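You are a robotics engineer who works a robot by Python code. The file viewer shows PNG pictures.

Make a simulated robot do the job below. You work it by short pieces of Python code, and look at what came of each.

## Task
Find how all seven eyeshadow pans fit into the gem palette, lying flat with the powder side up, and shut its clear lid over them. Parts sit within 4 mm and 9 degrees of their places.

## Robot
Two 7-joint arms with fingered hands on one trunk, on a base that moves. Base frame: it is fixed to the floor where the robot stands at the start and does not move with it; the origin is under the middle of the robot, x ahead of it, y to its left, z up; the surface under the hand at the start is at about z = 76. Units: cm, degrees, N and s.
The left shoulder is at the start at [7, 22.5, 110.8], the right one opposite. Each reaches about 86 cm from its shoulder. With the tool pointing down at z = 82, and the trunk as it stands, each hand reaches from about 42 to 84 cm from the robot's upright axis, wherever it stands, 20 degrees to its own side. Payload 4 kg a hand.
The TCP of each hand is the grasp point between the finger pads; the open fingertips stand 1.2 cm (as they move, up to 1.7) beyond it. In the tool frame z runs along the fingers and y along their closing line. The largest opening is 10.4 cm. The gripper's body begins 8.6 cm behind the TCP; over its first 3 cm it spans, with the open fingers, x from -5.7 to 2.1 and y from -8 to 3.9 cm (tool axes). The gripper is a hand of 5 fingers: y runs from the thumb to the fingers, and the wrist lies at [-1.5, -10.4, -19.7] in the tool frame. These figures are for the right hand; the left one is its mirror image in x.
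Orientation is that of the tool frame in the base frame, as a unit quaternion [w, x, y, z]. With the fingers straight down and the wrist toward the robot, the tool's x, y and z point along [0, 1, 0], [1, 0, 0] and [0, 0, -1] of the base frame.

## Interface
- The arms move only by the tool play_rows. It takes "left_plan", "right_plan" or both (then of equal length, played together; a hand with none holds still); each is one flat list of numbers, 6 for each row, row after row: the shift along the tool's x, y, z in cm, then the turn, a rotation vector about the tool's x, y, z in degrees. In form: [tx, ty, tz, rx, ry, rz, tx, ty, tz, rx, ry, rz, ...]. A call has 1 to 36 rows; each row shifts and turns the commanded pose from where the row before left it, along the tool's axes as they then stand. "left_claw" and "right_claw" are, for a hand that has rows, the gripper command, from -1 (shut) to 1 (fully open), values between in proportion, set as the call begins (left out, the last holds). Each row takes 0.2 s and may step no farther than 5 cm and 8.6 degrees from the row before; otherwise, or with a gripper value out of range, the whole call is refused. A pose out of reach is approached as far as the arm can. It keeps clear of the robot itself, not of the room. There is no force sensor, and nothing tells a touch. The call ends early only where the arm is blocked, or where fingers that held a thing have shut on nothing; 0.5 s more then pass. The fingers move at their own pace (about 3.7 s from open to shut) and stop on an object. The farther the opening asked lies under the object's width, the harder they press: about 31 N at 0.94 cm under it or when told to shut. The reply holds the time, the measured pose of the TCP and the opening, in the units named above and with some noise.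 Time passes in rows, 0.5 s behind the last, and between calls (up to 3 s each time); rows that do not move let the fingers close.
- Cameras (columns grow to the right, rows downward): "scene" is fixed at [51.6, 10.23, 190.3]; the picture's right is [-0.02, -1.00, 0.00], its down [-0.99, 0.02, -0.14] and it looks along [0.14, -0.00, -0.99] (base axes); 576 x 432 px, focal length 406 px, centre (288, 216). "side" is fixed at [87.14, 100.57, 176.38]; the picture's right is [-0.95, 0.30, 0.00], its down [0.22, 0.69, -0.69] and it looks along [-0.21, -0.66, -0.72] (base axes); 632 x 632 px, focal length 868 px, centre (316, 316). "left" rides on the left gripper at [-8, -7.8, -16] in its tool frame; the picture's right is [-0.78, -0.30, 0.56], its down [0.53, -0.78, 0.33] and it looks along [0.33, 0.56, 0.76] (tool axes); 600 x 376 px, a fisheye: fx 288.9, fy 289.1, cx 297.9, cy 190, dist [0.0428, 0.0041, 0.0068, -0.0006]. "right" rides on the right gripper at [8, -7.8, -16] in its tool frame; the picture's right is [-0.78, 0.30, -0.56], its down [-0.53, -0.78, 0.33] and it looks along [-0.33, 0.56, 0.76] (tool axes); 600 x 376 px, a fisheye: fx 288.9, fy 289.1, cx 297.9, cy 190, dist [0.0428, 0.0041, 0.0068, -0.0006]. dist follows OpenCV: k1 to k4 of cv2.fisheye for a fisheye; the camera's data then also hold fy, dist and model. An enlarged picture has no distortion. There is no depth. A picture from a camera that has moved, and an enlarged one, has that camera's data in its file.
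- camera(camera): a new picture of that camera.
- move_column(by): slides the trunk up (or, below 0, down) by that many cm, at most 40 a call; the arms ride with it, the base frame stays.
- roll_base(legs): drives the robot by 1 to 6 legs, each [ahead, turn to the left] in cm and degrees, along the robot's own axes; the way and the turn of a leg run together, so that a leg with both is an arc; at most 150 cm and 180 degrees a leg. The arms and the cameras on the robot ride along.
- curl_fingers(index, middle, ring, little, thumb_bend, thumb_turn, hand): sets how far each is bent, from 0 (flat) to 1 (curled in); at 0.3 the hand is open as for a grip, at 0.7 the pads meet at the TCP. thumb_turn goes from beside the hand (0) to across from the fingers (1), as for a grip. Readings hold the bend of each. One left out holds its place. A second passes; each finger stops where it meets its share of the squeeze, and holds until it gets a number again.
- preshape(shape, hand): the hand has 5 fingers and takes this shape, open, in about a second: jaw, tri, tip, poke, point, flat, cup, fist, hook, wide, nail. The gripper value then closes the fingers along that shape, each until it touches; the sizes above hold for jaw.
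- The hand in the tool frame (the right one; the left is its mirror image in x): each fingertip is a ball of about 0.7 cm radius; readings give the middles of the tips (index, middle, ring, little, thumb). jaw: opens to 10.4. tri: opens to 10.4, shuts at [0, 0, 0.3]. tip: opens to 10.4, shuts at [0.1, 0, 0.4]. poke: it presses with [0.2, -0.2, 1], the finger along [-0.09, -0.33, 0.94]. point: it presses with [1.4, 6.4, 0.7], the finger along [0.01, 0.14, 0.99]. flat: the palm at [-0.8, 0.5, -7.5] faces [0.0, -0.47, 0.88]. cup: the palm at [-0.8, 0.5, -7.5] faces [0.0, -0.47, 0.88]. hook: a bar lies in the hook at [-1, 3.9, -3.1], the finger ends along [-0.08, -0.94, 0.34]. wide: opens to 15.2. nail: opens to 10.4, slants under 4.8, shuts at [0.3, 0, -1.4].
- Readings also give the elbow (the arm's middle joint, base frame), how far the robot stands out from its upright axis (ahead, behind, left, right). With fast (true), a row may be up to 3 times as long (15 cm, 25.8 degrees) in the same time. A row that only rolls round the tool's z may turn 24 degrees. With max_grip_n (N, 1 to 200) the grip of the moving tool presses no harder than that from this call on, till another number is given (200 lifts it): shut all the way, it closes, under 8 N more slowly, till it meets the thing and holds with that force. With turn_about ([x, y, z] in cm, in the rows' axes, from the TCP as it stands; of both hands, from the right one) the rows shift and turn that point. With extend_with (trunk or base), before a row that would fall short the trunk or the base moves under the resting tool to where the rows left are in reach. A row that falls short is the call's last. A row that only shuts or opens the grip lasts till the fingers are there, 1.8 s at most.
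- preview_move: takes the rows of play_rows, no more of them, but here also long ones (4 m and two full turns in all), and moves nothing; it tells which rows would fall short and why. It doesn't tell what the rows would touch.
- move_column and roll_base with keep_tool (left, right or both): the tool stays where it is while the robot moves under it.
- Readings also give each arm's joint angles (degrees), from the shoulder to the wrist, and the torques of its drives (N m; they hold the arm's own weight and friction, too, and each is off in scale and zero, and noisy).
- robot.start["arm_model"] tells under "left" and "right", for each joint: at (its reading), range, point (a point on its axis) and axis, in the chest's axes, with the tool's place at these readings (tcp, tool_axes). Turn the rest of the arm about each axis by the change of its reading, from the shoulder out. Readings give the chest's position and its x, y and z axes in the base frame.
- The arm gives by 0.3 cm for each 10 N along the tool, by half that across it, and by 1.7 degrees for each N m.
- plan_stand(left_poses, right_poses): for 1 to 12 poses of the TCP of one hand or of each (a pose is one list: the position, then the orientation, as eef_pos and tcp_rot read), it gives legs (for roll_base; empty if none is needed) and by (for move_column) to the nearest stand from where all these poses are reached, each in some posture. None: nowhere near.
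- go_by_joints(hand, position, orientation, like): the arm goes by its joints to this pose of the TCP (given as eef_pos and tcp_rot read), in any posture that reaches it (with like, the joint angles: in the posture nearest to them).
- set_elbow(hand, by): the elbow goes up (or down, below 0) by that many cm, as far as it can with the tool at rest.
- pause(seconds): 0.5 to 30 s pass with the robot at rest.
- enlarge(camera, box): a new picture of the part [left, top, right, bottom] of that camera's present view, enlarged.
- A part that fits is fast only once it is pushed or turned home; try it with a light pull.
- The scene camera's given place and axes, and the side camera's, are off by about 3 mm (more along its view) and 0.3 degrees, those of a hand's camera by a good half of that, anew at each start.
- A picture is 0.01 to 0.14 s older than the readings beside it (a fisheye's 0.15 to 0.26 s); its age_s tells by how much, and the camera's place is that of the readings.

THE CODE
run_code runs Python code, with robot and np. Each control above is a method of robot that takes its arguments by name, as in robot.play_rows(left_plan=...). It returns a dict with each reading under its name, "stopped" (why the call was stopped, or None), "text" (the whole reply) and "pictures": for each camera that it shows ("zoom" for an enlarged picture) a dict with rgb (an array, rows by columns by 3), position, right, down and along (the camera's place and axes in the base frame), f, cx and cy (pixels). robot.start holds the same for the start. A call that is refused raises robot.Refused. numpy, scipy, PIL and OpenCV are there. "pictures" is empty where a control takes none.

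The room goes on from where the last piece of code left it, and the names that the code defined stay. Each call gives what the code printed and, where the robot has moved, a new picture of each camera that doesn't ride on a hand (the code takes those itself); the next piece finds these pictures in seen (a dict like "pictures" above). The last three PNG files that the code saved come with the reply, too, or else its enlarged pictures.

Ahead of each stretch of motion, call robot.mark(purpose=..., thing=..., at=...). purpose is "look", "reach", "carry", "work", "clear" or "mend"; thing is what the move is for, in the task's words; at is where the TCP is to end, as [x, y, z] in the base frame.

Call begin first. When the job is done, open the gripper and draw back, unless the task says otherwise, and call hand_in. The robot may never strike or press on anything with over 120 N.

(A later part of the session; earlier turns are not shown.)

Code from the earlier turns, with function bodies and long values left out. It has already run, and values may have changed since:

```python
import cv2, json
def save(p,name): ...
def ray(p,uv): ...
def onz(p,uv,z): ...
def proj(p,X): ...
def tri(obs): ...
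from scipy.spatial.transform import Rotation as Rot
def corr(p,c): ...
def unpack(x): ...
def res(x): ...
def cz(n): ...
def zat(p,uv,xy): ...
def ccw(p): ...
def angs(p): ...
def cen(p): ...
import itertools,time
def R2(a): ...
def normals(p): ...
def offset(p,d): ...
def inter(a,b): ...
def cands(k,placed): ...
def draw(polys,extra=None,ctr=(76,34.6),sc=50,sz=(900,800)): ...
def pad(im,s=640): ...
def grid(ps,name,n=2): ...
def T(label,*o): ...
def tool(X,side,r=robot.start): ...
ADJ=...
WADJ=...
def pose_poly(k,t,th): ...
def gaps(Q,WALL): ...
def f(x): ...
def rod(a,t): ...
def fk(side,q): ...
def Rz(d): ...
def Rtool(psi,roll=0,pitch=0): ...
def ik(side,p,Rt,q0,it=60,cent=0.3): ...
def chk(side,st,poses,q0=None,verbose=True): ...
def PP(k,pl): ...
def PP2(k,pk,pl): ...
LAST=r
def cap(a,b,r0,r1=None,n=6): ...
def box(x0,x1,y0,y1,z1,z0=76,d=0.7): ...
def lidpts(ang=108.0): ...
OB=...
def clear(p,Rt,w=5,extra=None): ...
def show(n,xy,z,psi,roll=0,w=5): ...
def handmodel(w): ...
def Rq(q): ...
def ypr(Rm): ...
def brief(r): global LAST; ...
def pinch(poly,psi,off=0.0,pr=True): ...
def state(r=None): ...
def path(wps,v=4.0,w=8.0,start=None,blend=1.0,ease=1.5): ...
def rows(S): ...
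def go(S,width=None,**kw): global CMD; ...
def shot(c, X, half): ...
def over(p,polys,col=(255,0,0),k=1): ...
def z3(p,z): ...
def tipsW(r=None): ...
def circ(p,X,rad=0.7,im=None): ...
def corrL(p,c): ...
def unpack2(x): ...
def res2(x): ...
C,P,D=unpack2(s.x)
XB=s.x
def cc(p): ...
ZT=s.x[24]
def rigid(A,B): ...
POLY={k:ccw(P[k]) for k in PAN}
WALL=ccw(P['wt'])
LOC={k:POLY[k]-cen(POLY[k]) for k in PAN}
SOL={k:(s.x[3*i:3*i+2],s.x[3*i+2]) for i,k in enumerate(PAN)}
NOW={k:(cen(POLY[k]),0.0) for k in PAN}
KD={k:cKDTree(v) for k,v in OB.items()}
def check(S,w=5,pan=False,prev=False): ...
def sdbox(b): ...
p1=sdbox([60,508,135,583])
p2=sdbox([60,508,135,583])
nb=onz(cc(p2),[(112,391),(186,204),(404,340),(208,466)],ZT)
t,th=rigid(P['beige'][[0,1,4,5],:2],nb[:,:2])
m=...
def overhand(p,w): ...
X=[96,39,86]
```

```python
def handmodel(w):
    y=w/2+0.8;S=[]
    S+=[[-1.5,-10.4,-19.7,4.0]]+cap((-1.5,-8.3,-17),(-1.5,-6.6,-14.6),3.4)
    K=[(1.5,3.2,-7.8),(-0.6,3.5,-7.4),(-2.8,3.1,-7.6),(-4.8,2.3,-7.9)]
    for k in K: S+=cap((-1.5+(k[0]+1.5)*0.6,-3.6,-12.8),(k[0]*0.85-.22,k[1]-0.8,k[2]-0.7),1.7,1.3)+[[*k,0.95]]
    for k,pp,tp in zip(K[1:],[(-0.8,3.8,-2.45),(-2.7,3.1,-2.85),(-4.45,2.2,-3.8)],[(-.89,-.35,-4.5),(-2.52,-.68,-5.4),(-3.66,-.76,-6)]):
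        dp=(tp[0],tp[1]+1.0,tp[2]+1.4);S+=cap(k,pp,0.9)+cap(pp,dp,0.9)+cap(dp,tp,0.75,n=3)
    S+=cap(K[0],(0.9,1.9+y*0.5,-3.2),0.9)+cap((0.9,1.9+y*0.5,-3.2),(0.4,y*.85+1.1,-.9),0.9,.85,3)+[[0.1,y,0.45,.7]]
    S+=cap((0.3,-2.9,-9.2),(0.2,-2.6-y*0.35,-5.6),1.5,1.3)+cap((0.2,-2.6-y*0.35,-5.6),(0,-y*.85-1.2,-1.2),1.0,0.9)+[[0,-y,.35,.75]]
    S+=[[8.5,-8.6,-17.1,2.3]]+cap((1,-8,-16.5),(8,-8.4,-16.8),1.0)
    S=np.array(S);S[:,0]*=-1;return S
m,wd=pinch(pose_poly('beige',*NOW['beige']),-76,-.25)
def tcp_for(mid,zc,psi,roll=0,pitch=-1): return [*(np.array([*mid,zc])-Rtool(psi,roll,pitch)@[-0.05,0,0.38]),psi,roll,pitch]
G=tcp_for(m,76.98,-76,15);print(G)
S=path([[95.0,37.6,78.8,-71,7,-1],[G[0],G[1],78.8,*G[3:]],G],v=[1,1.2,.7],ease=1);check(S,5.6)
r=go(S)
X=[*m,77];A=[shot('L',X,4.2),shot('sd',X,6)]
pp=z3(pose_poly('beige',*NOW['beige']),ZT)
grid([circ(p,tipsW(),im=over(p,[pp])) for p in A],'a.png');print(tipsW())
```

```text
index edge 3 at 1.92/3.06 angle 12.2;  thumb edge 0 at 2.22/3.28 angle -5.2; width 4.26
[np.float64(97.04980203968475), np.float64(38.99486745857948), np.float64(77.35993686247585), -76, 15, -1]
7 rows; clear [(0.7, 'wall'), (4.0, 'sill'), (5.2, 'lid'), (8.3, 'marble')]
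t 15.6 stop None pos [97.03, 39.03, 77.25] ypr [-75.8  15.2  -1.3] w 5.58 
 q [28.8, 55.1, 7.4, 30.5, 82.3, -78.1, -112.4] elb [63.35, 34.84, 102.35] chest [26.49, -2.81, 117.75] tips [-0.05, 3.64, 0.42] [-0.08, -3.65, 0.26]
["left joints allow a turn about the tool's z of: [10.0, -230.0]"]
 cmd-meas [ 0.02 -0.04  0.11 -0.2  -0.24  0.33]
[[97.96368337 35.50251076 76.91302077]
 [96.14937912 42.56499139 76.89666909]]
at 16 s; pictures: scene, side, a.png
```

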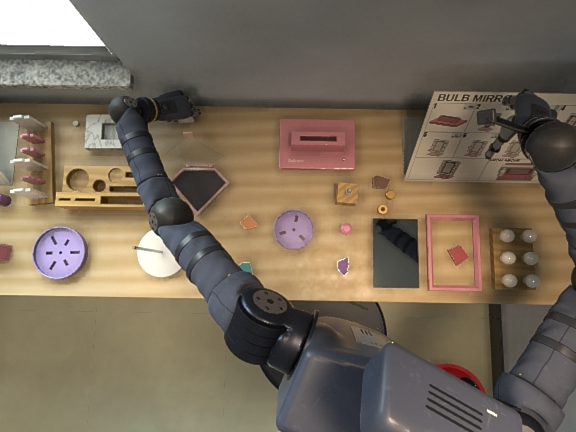

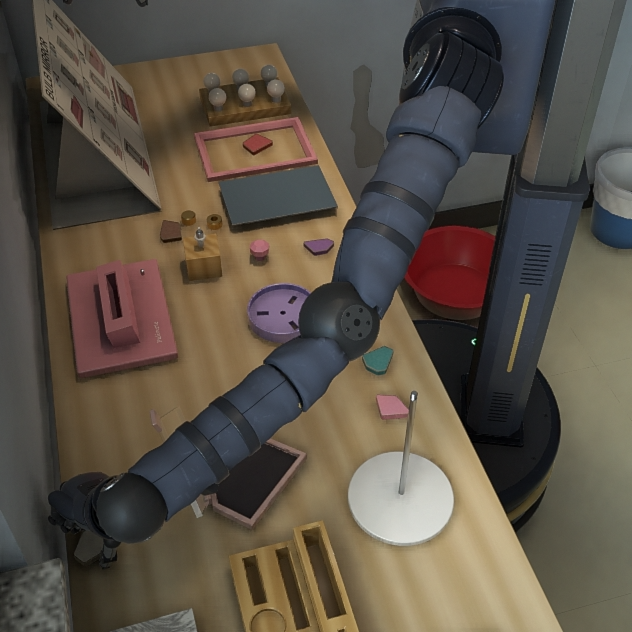

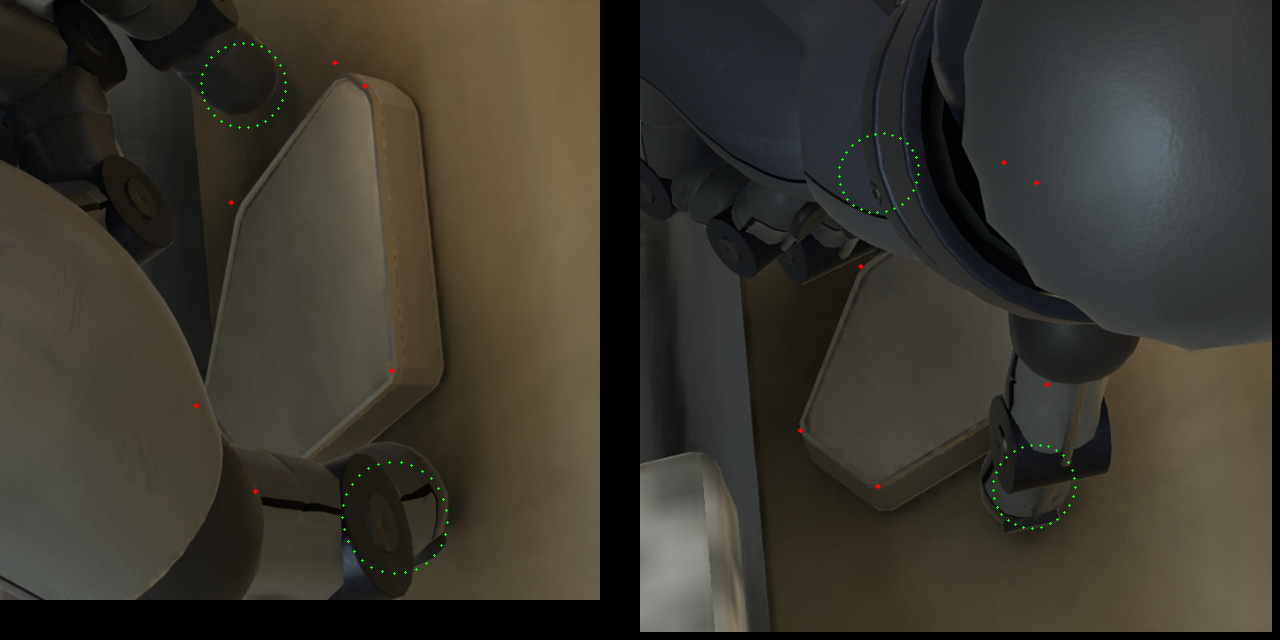

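```python
def grip(n=8):
    r=robot.play_rows(left_plan=[0]*6,left_claw=-1,max_grip_n=n);brief(r);return r
r=grip(7)
A=[shot('L',X,4.2),shot('sd',X,6)]
if abs(r['left_grip_width']-wd)<0.6:
    robot.mark(purpose="carry",thing="beige eyeshadow pan",at=[79.0,36.1,77.9])
    s0=state();r=go(path([s0+[-.2,0,1.2,0,0,0],s0+[-3,0,4,0,0,0]],v=[.8,2]))
    X=state()[:3];A+=[shot('L',X-[0,0,.3],4.2),shot('sd',X,6)]
grid(A,'a.png')
```

```text
t 17.3 stop None pos [97.01, 39.06, 77.22] ypr [-75.8  15.3  -1.2] w 3.88 
 q [28.7, 55.1, 7.4, 30.6, 82.2, -78.1, -112.4] elb [63.35, 34.84, 102.35] chest [26.51, -2.81, 117.74] tips [-0.03, 2.59, 0.44] [0.06, -2.76, 0.31]
["left joints allow a turn about the tool's z of: [10.0, -230.0]"]
t 19.0 stop None pos [94.09, 38.93, 81.43] ypr [-75.8  15.3  -1.2] w 3.91 
 q [9.1, 58.3, 18.4, 52.6, 87.6, -79.6, -100.1] elb [58.22, 38.71, 101.24] chest [26.53, -2.81, 117.74] tips [-0.03, 2.59, 0.44] [0.06, -2.76, 0.31]
["left joints allow a turn about the tool's z of: [80.0, -280.0]"]
 cmd-meas [-0.08  0.13 -0.21  0.   -0.   -0.  ]
at 19 s; pictures: scene, side, a.png
```

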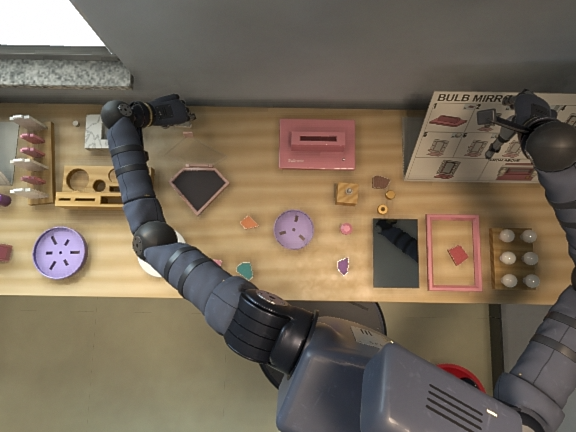

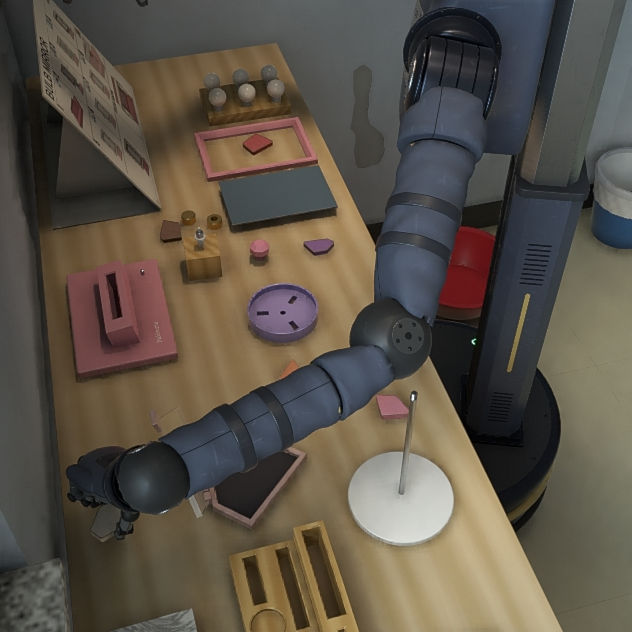

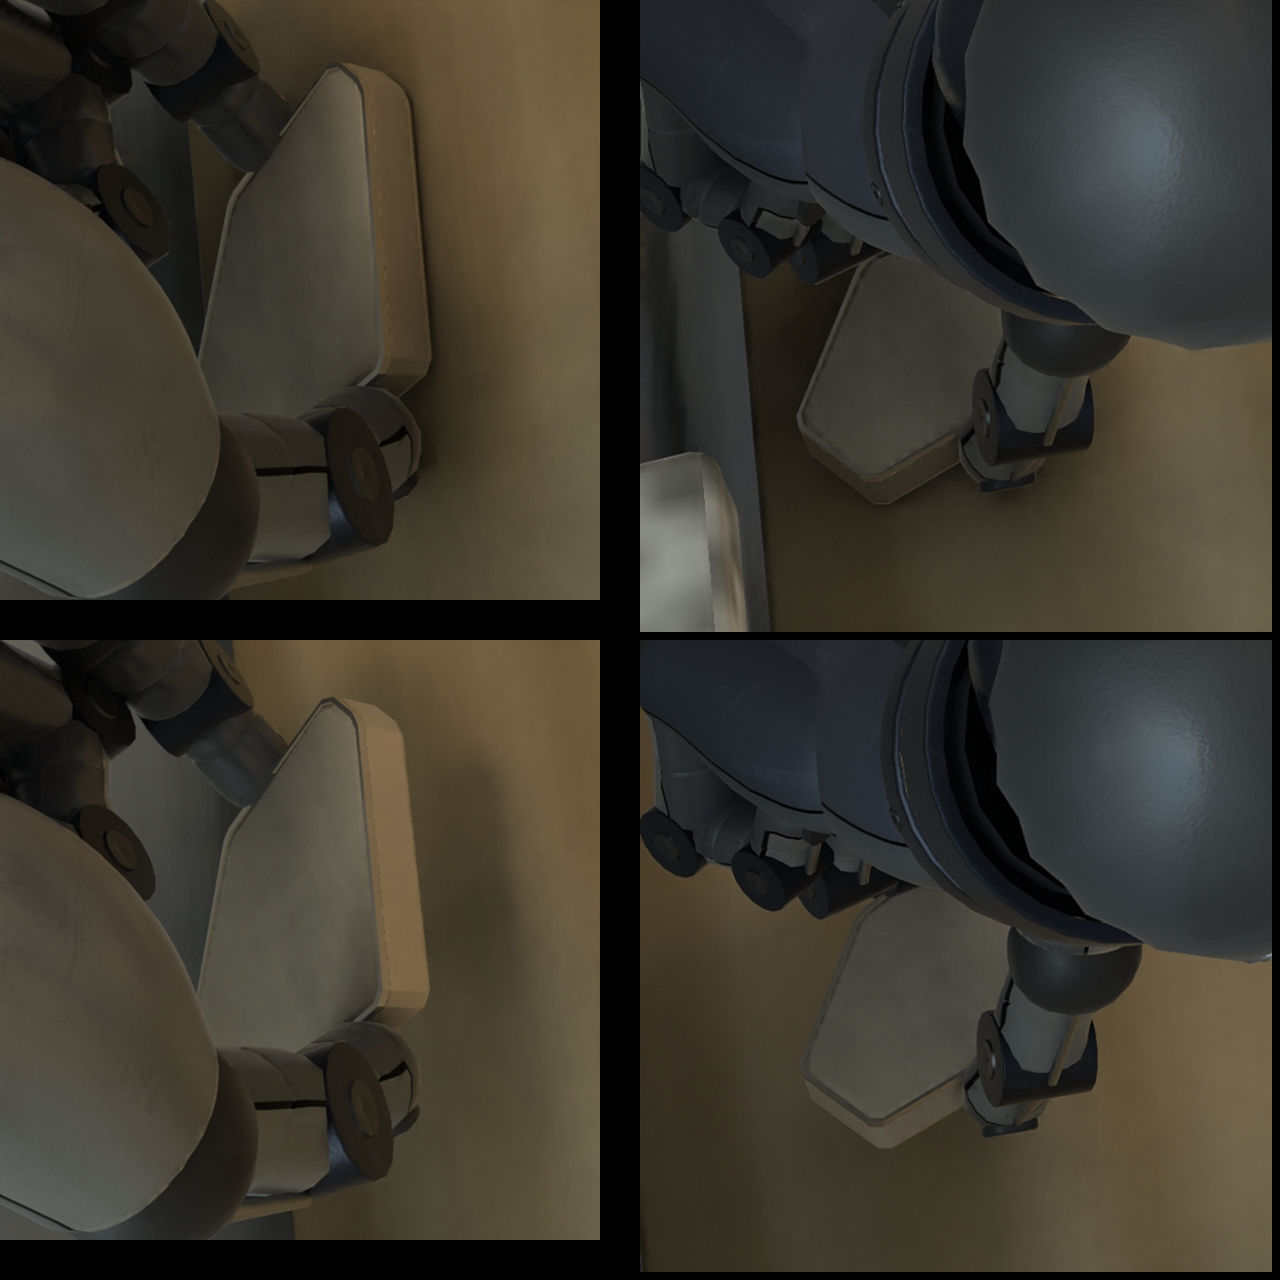

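```python
HB=A[2]
brief(robot.move_column(by=14.5))
PS=-76+np.degrees(SOL['beige'][1]-NOW['beige'][1])%360;m2,_=pinch(pose_poly('beige',*SOL['beige']),PS,-.25);print(PS,m2)
G=tcp_for(m2,77.75,PS,15);show('final',G[:2],G[2],PS,15,4.6)
for dx in(1,2,3):
    for dz in (0,2,4): show(f'{dx} {dz}',np.array(G[:2])-[dx,0],G[2]+dz,PS,15,4.2)
S=path([[84,38,96,-35,12,-1],[75,35,93,50,10,-1],[75.5,35,86,PS,15,-1],[G[0]-1.5,G[1]-.7,79.6,PS,15,-1]],v=[4,4,3,2]);check(S,4.2,True,True)
```

```text
t 21.3 stop None pos [94.1, 38.96, 95.73] ypr [-75.8  15.1  -1.2] w 3.82 
 q [8.8, 58.5, 18.1, 52.6, 88.1, -79.4, -100.1] elb [58.03, 38.75, 116.23] chest [26.61, -2.78, 132.23] tips [-0.03, 2.59, 0.44] [0.11, -2.79, 0.32]
  index edge 3 at 1.92/3.06 angle 12.2;  thumb edge 0 at 2.22/3.28 angle -5.2; width 4.26
107.49413562368494 [79.22618042 36.15319428]
final          psi 107 roll 15 [(0.3, 'lid'), (5.9, 'wall'), (6.6, 'org')]
1 0            psi 107 roll 15 [(1.2, 'lid'), (6.7, 'org'), (6.9, 'wall')]
1 2            psi 107 roll 15 [(1.9, 'lid'), (6.9, 'wall'), (6.9, 'org')]
1 4            psi 107 roll 15 [(2.5, 'lid'), (6.9, 'wall'), (7.3, 'org')]
2 0            psi 107 roll 15 [(1.4, 'lid'), (6.6, 'org'), (7.9, 'wall')]
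2 2            psi 107 roll 15 [(2.7, 'lid'), (6.7, 'org'), (7.9, 'wall')]
2 4            psi 107 roll 15 [(3.4, 'lid'), (7.0, 'org'), (7.9, 'wall')]
3 0            psi 107 roll 15 [(1.1, 'lid'), (6.5, 'org'), (8.9, 'wall')]
3 2            psi 107 roll 15 [(2.3, 'lid'), (6.6, 'org'), (8.9, 'wall')]
3 4            psi 107 roll 15 [(3.6, 'lid'), (6.8, 'org'), (8.9, 'wall')]
28 rows; clear [(1.2, 'lid'), (3.8, 'wall'), (7.5, 'org'), (8.9, 'sill')]
every row is in reach
at 21 s; pictures: scene, side
```

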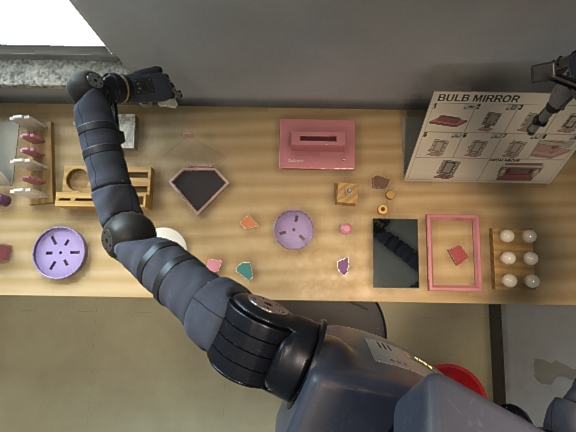

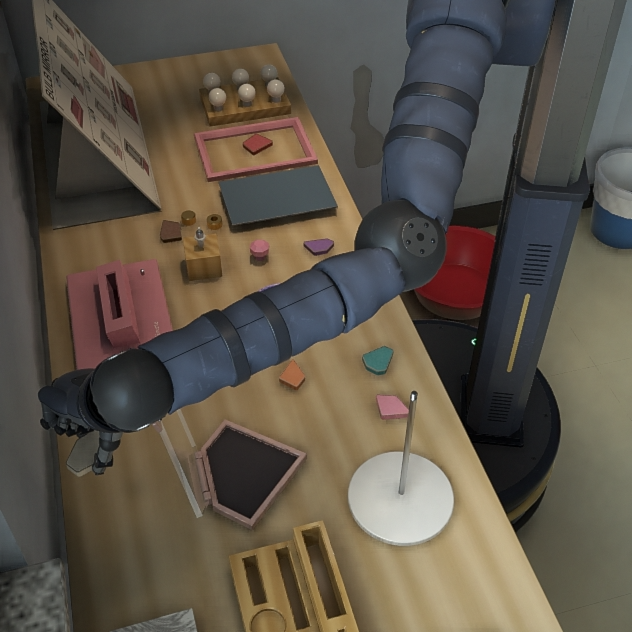

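```python
S=path([[84,38,96,-35,12,-1],[75,35,93,50,10,-1],[75.5,35,86,PS,15,-1],[G[0]-1.5,G[1]-.6,79.4,PS,15,-1]],v=[4,4,3,2]);check(S,4.2,True)
r=go(S)
X=state()[:3]-[0,0,.3];A=[shot('L',X,5),shot('sd',X,6),shot('sc',X,6),shot('sd',[84,33,88],12)];grid(A,'a.png')
```

```text
28 rows; clear [(1.1, 'lid'), (3.8, 'wall'), (7.4, 'org'), (8.9, 'sill')]
t 27.4 stop None pos [78.02, 35.52, 79.63] ypr [107.7  14.9  -1.3] w 3.82 
 q [15.8, 11.5, 39.8, 68.8, -40.5, -101.2, 82.8] elb [55.15, 17.69, 101.32] chest [26.56, -2.79, 132.22] tips [-0.03, 2.59, 0.44] [0.11, -2.79, 0.32]
["left joints allow a turn about the tool's z of: [200.0, -60.0]"]
 cmd-meas [-0.24  0.04 -0.23 -0.19  0.08  0.28]
at 27 s; pictures: scene, side, a.png
```

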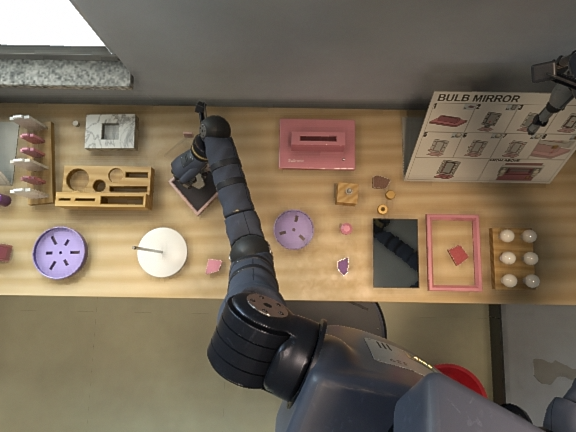

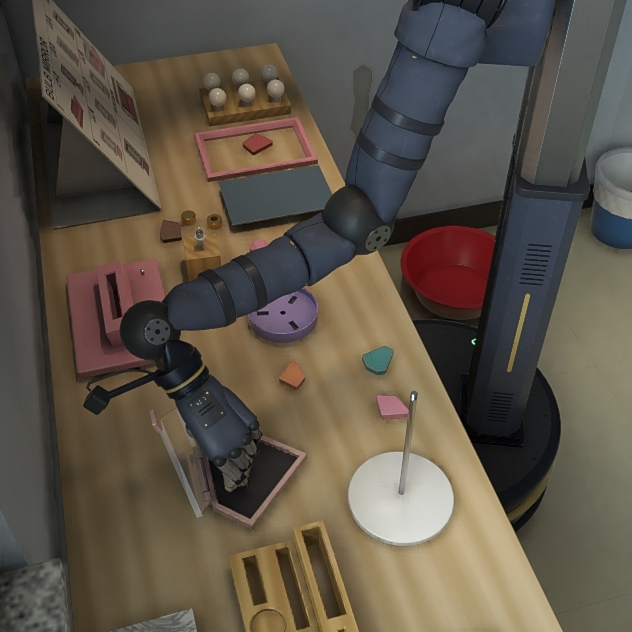

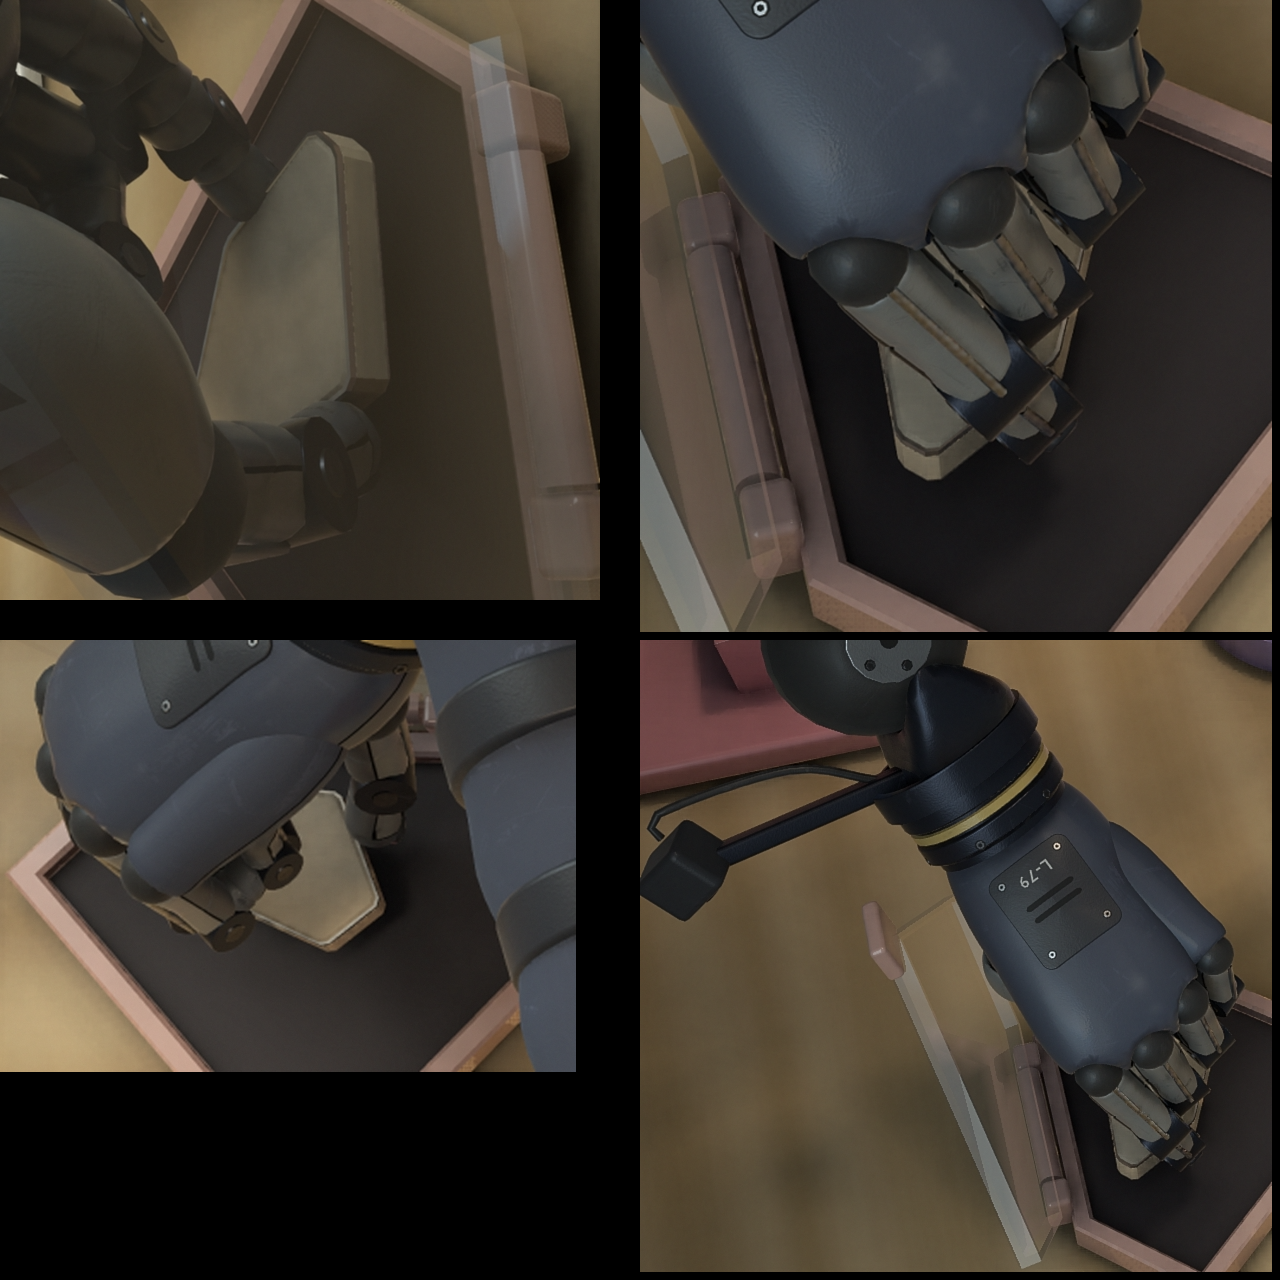

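```python
from scipy.ndimage import map_coordinates
ZR=XB[25];ZW=P['wt'][0,2];ZF=ZR-0.66;TH=0.92;RW=0.095
PC=cen(WALL);PALP=np.zeros(3)
def palT(X,pp=None):
    pp=PALP if pp is None else pp;X=np.array(X,float);X[...,:2]=(X[...,:2]-PC)@R2(np.radians(pp[2])).T+PC+pp[:2];return X
def edge_pts(poly,z,step=0.15,trim=0.25):
    Xs=[];Ts=[];Ns=[];n=normals(poly)
    for i in range(len(poly)):
        a,b=poly[i],poly[(i+1)%len(poly)];Ln=np.linalg.norm(b-a);e=(b-a)/Ln
        for s_ in np.arange(trim,Ln-trim+1e-6,step): Xs.append([*(a+e*s_),z]);Ts.append([*e,0]);Ns.append([*n[i],0])
    return np.array(Xs),np.array(Ts),np.array(Ns)
def grads(p):
    if 'G' not in p:
        im=np.log(p['rgb'].astype('f4')+12);Lm=im.mean(2,keepdims=True);im=np.concatenate([Lm,1.5*(im-Lm)],2);p['G']={}
        for sg in(4,2,1):
            b=cv2.GaussianBlur(im,(0,0),sg);gx=cv2.Sobel(b,cv2.CV_32F,1,0)/8*sg;gy=cv2.Sobel(b,cv2.CV_32F,0,1)/8*sg
            p['G'][sg]=np.stack([(gx*gx).sum(2),(gx*gy).sum(2),(gy*gy).sum(2)],-1)
    return p['G']
def hidden(q,X,hand=True,prisms=()):
    o=q['position'];d=X-o;Ln=np.linalg.norm(d,axis=1);d=d/Ln[:,None];h=np.zeros(len(X),bool)
    if hand:
        s=state();S_=handmodel(LAST['left_grip_width']);Cn=S_[:,:3]@Rtool(*s[3:]).T+s[:3]-o;ok=np.linalg.norm(Cn,axis=1)>7.5;Cn=Cn[ok];rr=S_[ok,3]+0.15
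        t=d@Cn.T;h|=((((Cn**2).sum(1)-t**2)<rr**2)&(t>0)&(t<Ln[:,None]+0.3)).any(1)
    for poly,z0,z1 in prisms:
        n=normals(poly);hh=(n*poly).sum(1)
        for z in np.linspace(z0,z1,4):
            Y=o+d*((z-o[2])/d[:,2])[:,None];h|=((Y[:,:2]@n.T<hh+0.03).all(1))&(z>X[:,2]+0.03)
    return h
def score(p,q,X,Tn,sg):
    uv=proj(q,X);t=proj(q,X+0.05*Tn)-uv;t/=np.linalg.norm(t,axis=-1,keepdims=True);uv=(uv-0.5).astype('f4')
    g=cv2.remap(grads(p)[sg],uv[...,0],uv[...,1],cv2.INTER_LINEAR);nx,ny=-t[...,1],t[...,0]
    gn=np.maximum(g[...,0]*nx*nx+2*g[...,1]*nx*ny+g[...,2]*ny*ny,0);gt=np.maximum(g[...,0]+g[...,2]-gn,0)
    v=np.maximum(np.sqrt(gn)-1.5*np.sqrt(gt),0);return (v/(v+0.06)).sum(-1)
rng=np.random.default_rng(0)
def cem(fn,sig,N=300,sched=(4,4,4,4,2,2,2,2,2,2,1,1,1,1,1,1,1,1,1,1)):
    mu=np.zeros(len(sig));Cv=np.diag(np.square(sig))
    for it,sg in enumerate(sched):
        x=rng.multivariate_normal(mu,Cv,N);x[0]=mu;sc_=fn(x,sg)-0.5*((x/sig)**2).sum(1)*0.3;el=x[np.argsort(-sc_)[:N//10]]
        mu=el.mean(0);Cv=0.3*Cv+0.7*np.cov(el.T)*1.3+np.diag(np.square(sig))*(0.01 if sg>1 else 1e-4)
    return mu,fn(mu[None],1)[0]
def move_pts(x6,X,Tn,c):
    Rm=Rot.from_rotvec(np.radians(x6[:,3:])).as_matrix()
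    return np.einsum('nij,mj->nmi',Rm,X-c)+c+x6[:,None,:3],np.einsum('nij,mj->nmi',Rm,Tn)
def inview(p,q,X):
    uv=proj(q,X);H,W_=p['rgb'].shape[:2];return (uv[:,0]>15)&(uv[:,0]<W_-15)&(uv[:,1]>15)&(uv[:,1]<H-15)
PLACED={}
def prisms(skip=None): return [(pose_poly(k,*v),ZF,ZF+TH) for k,v in PLACED.items() if k!=skip]
def pal_edges(p,extra=()):
    q=cc(p);Wl=palT(WALL);o=[]
    for poly,z,far in((Wl,ZW,0),(offset(Wl,.14),ZR,0),(Wl,ZF,1)):
        X,Tn,Nn=edge_pts(poly,z,.25);k=~hidden(q,X,prisms=prisms()+list(extra))&inview(p,q,X)
        if far:d=X-q['position'];k&=(d*Nn).sum(1)/np.linalg.norm(d,axis=1)>0.1
        o.append((X[k],Tn[k]))
    return np.vstack([a for a,b in o]),np.vstack([b for a,b in o])
def x3(x): return np.c_[x[:,:2],np.zeros((len(x),3)),x[:,2]]
def fit_pal(ps,extra=(),sig=(.08,.08,.4)):
    global PALP
    E=[(p,cc(p),*pal_edges(p,extra)) for p in ps];E=[e for e in E if len(e[2])];c=np.r_[PC+PALP[:2],ZR]
    mu,sc_=cem(lambda x,sg:sum(score(p,q,*move_pts(x3(x),X,Tn,c),sg) for p,q,X,Tn in E),np.array(sig),150,(2,2,2,1,1,1,1,1,1,1))
    PALP=PALP+mu;print('palette',PALP.round(3),'q',round(sc_/sum(len(e[2]) for e in E),2),[len(e[2]) for e in E])
def fit_cam(ps,extra=()):
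    for p in ps:p.pop('D',None)
    E=[(p,cc(p),*pal_edges(p,extra)) for p in ps];E=[e for e in E if len(e[2])];c=E[0][1]['position']
    mu,sc_=cem(lambda x,sg:sum(score(p,q,*move_pts(x,X,Tn,c),sg) for p,q,X,Tn in E),np.array([.12,.12,.12,.2,.2,.2]))
    for p in ps:p['D']=-mu
    print('camL',(-mu).round(2),'q',round(sc_/sum(len(e[2]) for e in E),2),[len(e[2]) for e in E])
def pan_edges(p,k,pos,Rm,held):
    q=cc(p);o=[]
    for poly,z,near in((LOC[k],0,0),(offset(LOC[k],-RW),0,0))+(((LOC[k],-TH,1),) if held else ()):
        X,Tn,Nn=edge_pts(poly,z);X=X@Rm.T+pos;Tn=Tn@Rm.T;kk=~hidden(q,X)&inview(p,q,X)
        if near:d=X-q['position'];kk&=((d*(Nn@Rm.T)).sum(1)/np.linalg.norm(d,axis=1)<-0.1)&~hidden(q,X,False,prisms(k))
        o.append((X[kk],Tn[kk]))
    return np.vstack([a for a,b in o]),np.vstack([b for a,b in o])
def fit_pan(k,ps,pos,Rm,sig=(.15,.15,.15,2,2,2),bottom=True,pr=True,tries=3):
    pos=np.array(pos,float);E=[(p,cc(p),*pan_edges(p,k,pos,Rm,bottom)) for p in ps];E=[e for e in E if len(e[2])]
    mu,sc_=max((cem(lambda x,sg:sum(score(p,q,*move_pts(x,X,Tn,pos),sg) for p,q,X,Tn in E),np.array(sig),sched=sch) for sch in [(4,)*4+(2,)*6+(1,)*10,(2,)*8+(1,)*10,(1,)*16][:tries]),key=lambda a:a[1])
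    pos=pos+mu[:3];Rm=Rot.from_rotvec(np.radians(mu[3:])).as_matrix()@Rm
    if pr:print(k,'at',pos.round(2),'yaw',round(yawof(Rm)%360,1),'normal tilt xy',np.degrees(Rm[:2,2]).round(1),'d',mu.round(2),'q',round(sc_/sum(len(e[2]) for e in E),2),[len(e[2]) for e in E])
    return pos,Rm
def yawof(Rm): return np.degrees(np.arctan2(Rm[1,0]-Rm[0,1],Rm[0,0]+Rm[1,1]))
def ovl(p,items=(),pal=True):
    im=p['rgb'].astype('f4');im=np.clip(im*(200/np.percentile(im,99)),0,255).astype(np.uint8);q=cc(p)
    def dots(X,col):
        for u in proj(q,X)-.5:cv2.circle(im,tuple(np.round(u*16).astype(int).tolist()),12,col,-1,cv2.LINE_AA,4)
    if pal:dots(pal_edges(p)[0][::2],(0,255,255))
    for k,pos,Rm in items:dots(pan_edges(p,k,pos,Rm,k not in PLACED)[0][::3],(0,255,0))
    return im
s0=state();Rb=Rz(np.degrees(SOL['beige'][1])+s0[3]-PS);pos=np.r_[SOL['beige'][0]+s0[:2]-G[:2],s0[2]-77.22+ZT]
ex=[(pose_poly('beige',pos[:2],SOL['beige'][1]),pos[2]-TH,pos[2])]
Bp=[shot('sd',[*PC,ZR],9),shot('sc',[*PC,ZR],9)];Lw=shot('L',[*PC,ZR],9)
t0=time.time();fit_pal(Bp,ex);fit_cam([A[0],Lw],ex)
HP=fit_pan('beige',A[:3],pos,Rb);fit_pan('beige',A[1:3],pos,Rb);print(time.time()-t0)
grid([ovl(p,[('beige',*HP)]) for p in A[:3]+[Lw]],'a.png')
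```

```text
palette [ 0.002 -0.008  0.029] q 0.57 [223, 245]
camL [ 0.15  0.11 -0.17  0.12 -0.11 -0.11] q 0.47 [157, 274]
beige at [77.58 35.22 79.31] yaw 183.3 normal tilt xy [-0.5  0. ] d [-0.16 -0.2  -0.12 -0.02 -0.54 -2.95] q 0.5 [145, 18, 96]
beige at [77.57 35.21 79.35] yaw 183.2 normal tilt xy [-1.3  1.4] d [-0.17 -0.21 -0.09 -1.33 -1.34 -3.01] q 0.59 [18, 96]
2.042309045791626
at 27 s; pictures: a.png
```

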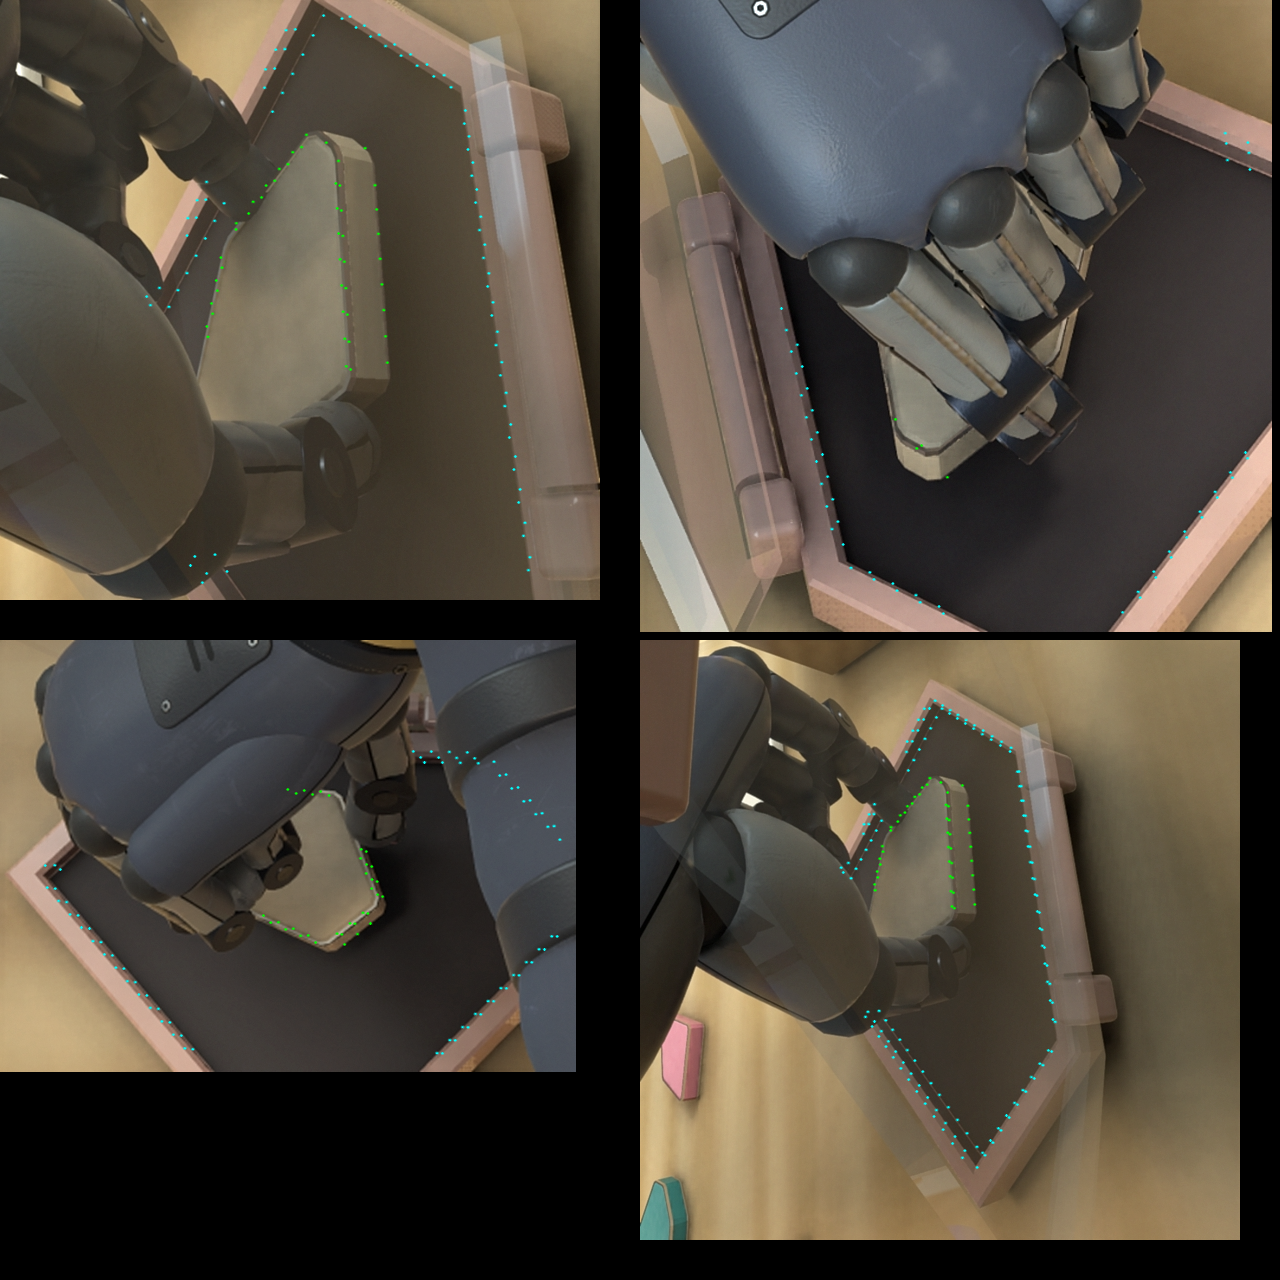

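```python
def tcp_to(HP,xy,ztop,yaw,level=True):
    pos,Rm=HP;s=state();Rd=Rz(yaw)@Rm.T if level else Rz(yaw-yawof(Rm));o=np.r_[np.array([*xy,ztop])+Rd@(s[:3]-pos),ypr(Rd@Rtool(*s[3:]))]
    o[3]=s[3]+(o[3]-s[3]+180)%360-180;return o
b1=shot('sc',[88,32,94],8);b2=shot('sd',[88,32,94],8)
grid([overhand(b1,3.9),overhand(b2,3.9)],'a.png')
G=tcp_to(HP,SOL['beige'][0],ZF+TH,186.0,False);print(G)
S_=handmodel(4.6);Xs=S_[:,:3]@Rtool(*G[3:]).T+G[:3];d,ii=KD['lid'].query(Xs);d-=S_[:,3]
for i in np.argsort(d)[:6]:print(d[i].round(2),S_[i].round(1),Xs[i].round(1),OB['lid'][ii[i]].round(1))
```

```text
[ 79.41978667  36.38499567  78.0083768  110.40142224  14.9200613
  -1.28182824]
-0.1 [ -0.3  -3.6 -12.8   1.7] [84.1 34.  90.2] [85.6 34.  89.7]
-0.09 [-0.2 -3.7 -5.6  1.3] [82.3 33.4 83.3] [83.4 33.3 82.8]
-0.05 [-0.2 -3.5 -6.3  1.3] [82.4 33.6 84. ] [83.6 33.6 83.6]
-0.0 [-0.2 -3.4 -7.   1.4] [82.5 33.8 84.7] [83.9 33.8 84.3]
0.05 [-0.3 -3.2 -7.8  1.4] [82.7 34.  85.4] [84.1 34.  85.1]
0.09 [-0.3 -3.1 -8.5  1.5] [82.8 34.2 86.1] [84.3 34.  85.5]
at 27 s; pictures: a.png
```

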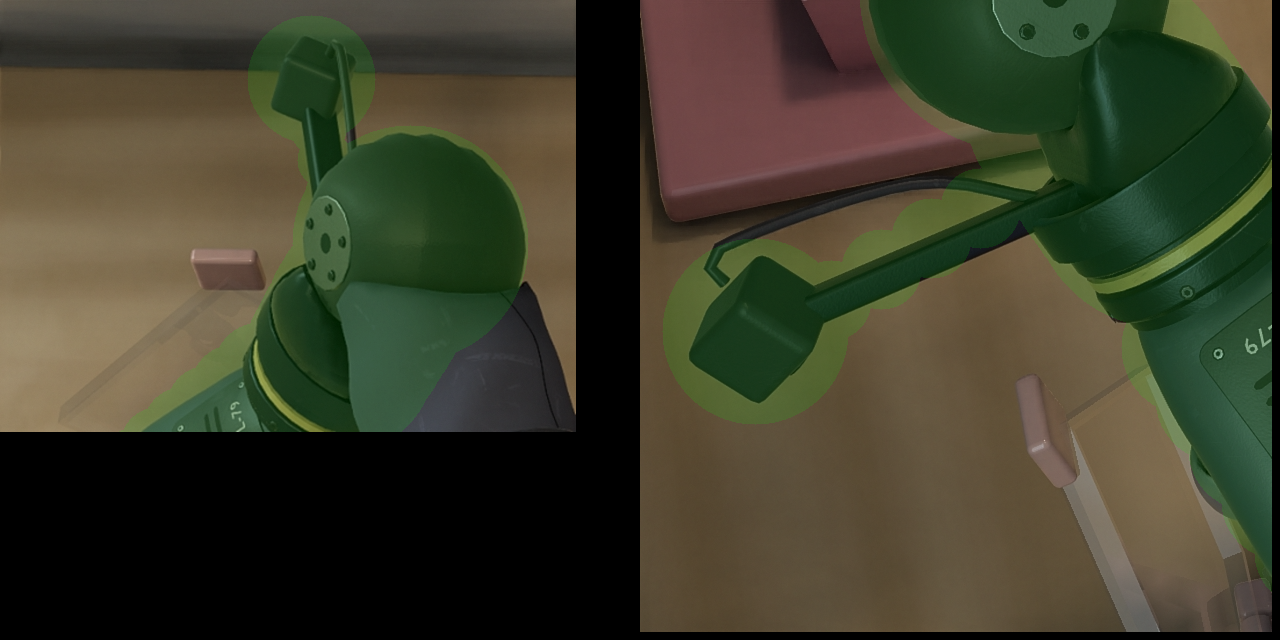

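```python
def carry_est(HP,s0,s1):
    Rd=Rtool(*s1[3:])@Rtool(*s0[3:]).T;return s1[:3]+Rd@(HP[0]-s0[:3]),Rd@HP[1]
def measure_held(k,HP,sig=(.12,.12,.12,1.5,1.5,1.5),show_=True):
    pos,Rm=HP;X=pos-[0,0,.3];ex=[(pose_poly(k,pos[:2],np.radians(yawof(Rm))),pos[2]-TH,pos[2])]
    A=[shot('L',X,5),shot('sd',X,6),shot('sc',X,6)];Bp=[shot('sd',[*PC,ZR],9),shot('sc',[*PC,ZR],9)];Lw=shot('L',[*PC,ZR],9)
    fit_pal(Bp,ex);fit_cam([A[0],Lw],ex);HP=fit_pan(k,A,pos,Rm,sig)
    if show_:save(np.hstack([pad(ovl(p,[(k,*HP)]),632)[:,:p['rgb'].shape[1]] for p in A]),'a.png')
    report(k,HP[0][:2],np.radians(yawof(HP[1])));print(' bottom above floor',round(HP[0][2]-TH-ZF,2))
    global LA;LA=A+Bp+[Lw]
    return HP
def report(k,t,th):
    Q={n:pose_poly(n,*v) for n,v in PLACED.items()};Q[k]=pose_poly(k,t,th);Wl=palT(WALL);o=[]
    for a,i,b,j in ADJ:
        if k in(a,b) and a in Q and b in Q:
            n=normals(Q[a])[i];o.append(f"{b if a==k else a} {(Q[b][j]-Q[a][i])@n:.2f}/{(Q[b][(j+1)%len(Q[b])]-Q[a][i])@n:.2f}")
    for a,i,w in WADJ:
        if a==k:n=normals(Wl)[w];o.append(f"wall{w} {(Wl[w]-Q[a][i])@n:.2f}/{(Wl[w]-Q[a][(i+1)%len(Q[a])])@n:.2f}")
    print(' ',k,'off plan',(t-palT(SOL[k][0])).round(2),round((np.degrees(th-SOL[k][1])-PALP[2]+180)%360-180,1),'gaps',o)
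G=tcp_to(HP,SOL['beige'][0]-[.35,.2],ZF+TH+.15,186.0,False);s0=state()
r=go(path([G+[-.2,-.1,.6,0,0,0],G],v=[.8,.4],ease=1))
HP=measure_held('beige',carry_est(HP,s0,state()))
```

```text
t 28.9 stop None pos [78.92, 36.25, 78.09] ypr [110.2  15.1  -1.3] w 3.72 
 q [18.8, 13.8, 40.8, 60.8, -40.3, -98.5, 86.5] elb [56.95, 18.16, 102.92] chest [26.61, -2.86, 132.19] tips [0.04, 2.6, 0.43] [0.11, -2.79, 0.32]
["left joints allow a turn about the tool's z of: [190.0, -40.0]"]
 cmd-meas [ 0.15 -0.07  0.07  0.24 -0.15  0.  ]
palette [-0.006 -0.012 -0.019] q 0.53 [215, 261]
camL [ 0.14 -0.09 -0.16  0.26  0.04 -0.14] q 0.55 [102, 231]
beige at [78.52 36.02 77.95] yaw 185.8 normal tilt xy [ 0.8 -0.9] d [0.03 0.1  0.18 0.95 1.18 0.05] q 0.49 [138, 12, 116]
  beige off plan [-0.47 -0.03] -0.2 gaps ['wall2 0.55/0.53', 'wall3 0.43/0.43']
 bottom above floor 0.26
at 29 s; pictures: scene, side, a.png
```

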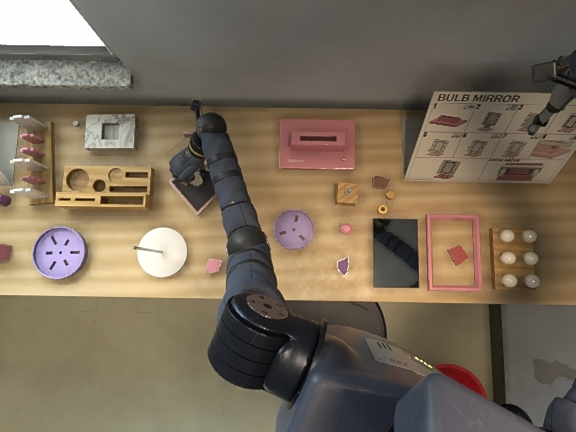

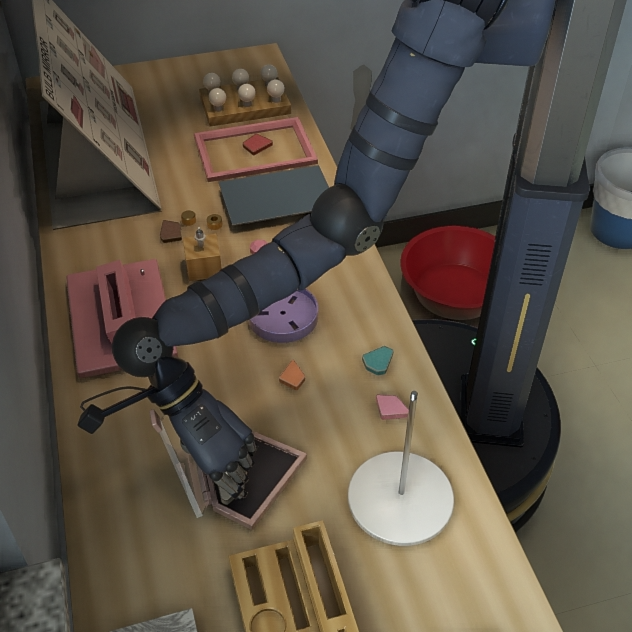

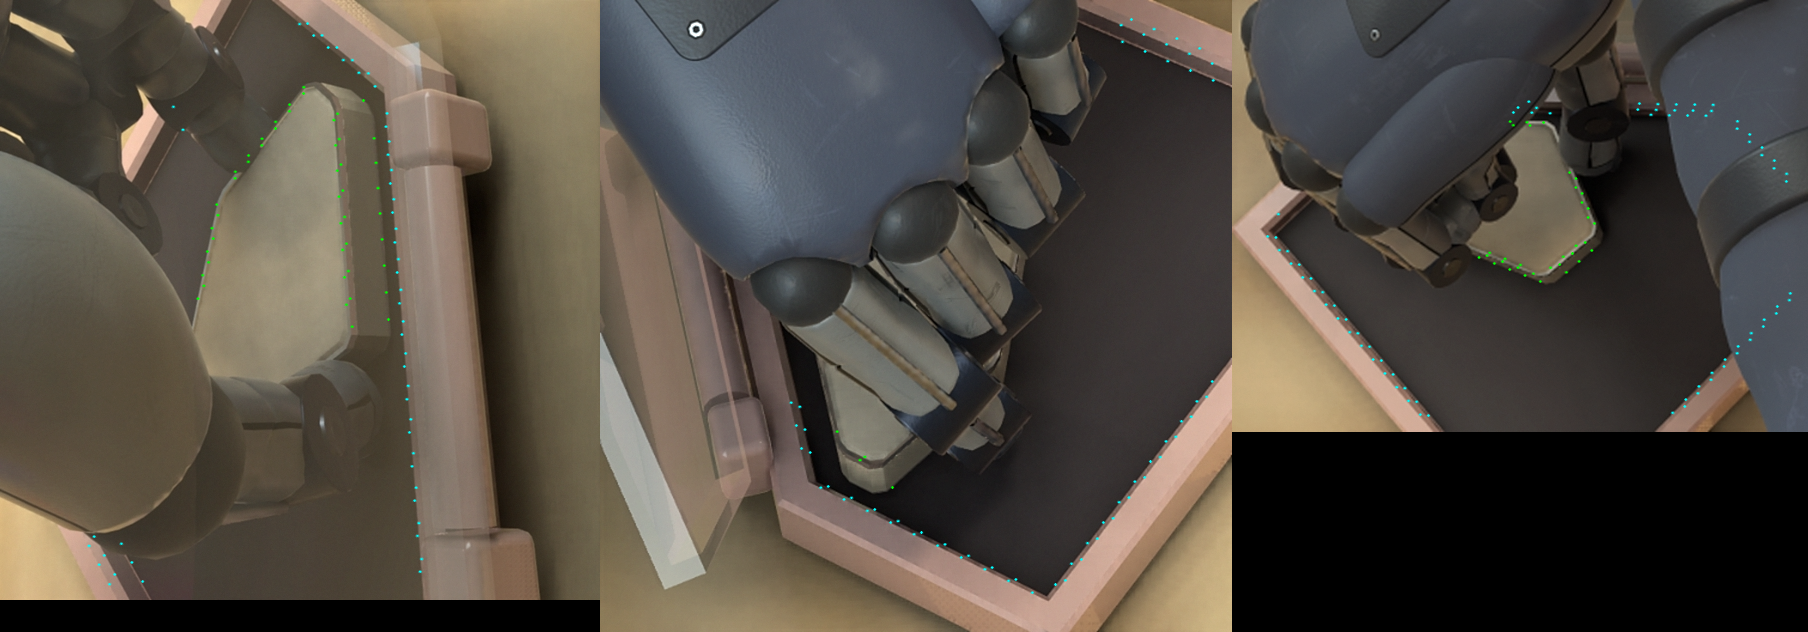

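```python
def nudge(d,n=2,**kw):
    s=state();d=np.r_[d,np.zeros(6-len(d))];return go(np.array([s+d*t for t in np.linspace(0,1,n+1)]),**kw)
def shifted(HP,d):
    d=np.r_[d,np.zeros(6-len(d))];return HP[0]+d[:3],Rz(d[3])@HP[1]
d=[.51,.04,-.22,.2];r=nudge(d)
HP=measure_held('beige',shifted(HP,d))
```

```text
t 29.9 stop None pos [79.51, 36.2, 78.05] ypr [110.7  14.9  -1.3] w 3.73 
 q [20.0, 14.5, 40.7, 58.5, -40.5, -98.1, 87.4] elb [57.66, 18.34, 103.21] chest [26.46, -2.87, 132.33] tips [0.0, 2.53, 0.42] [0.29, -2.64, 0.28]
["left joints allow a turn about the tool's z of: [180.0, -30.0]"]
 cmd-meas [-0.08  0.09 -0.18 -0.37  0.13  0.05]
palette [ 0.    -0.004  0.043] q 0.53 [223, 262]
camL [-0.19 -0.02 -0.16  0.   -0.05 -0.39] q 0.51 [89, 212]
beige at [78.89 35.98 78.03] yaw 184.1 normal tilt xy [0.2 0.4] d [-0.14 -0.08  0.3  -1.29 -0.55 -1.94] q 0.48 [135, 16, 99]
  beige off plan [-0.1  -0.08] -2.0 gaps ['wall2 0.23/0.08', 'wall3 0.19/0.16']
 bottom above floor 0.34
at 30 s; pictures: scene, side, a.png
```

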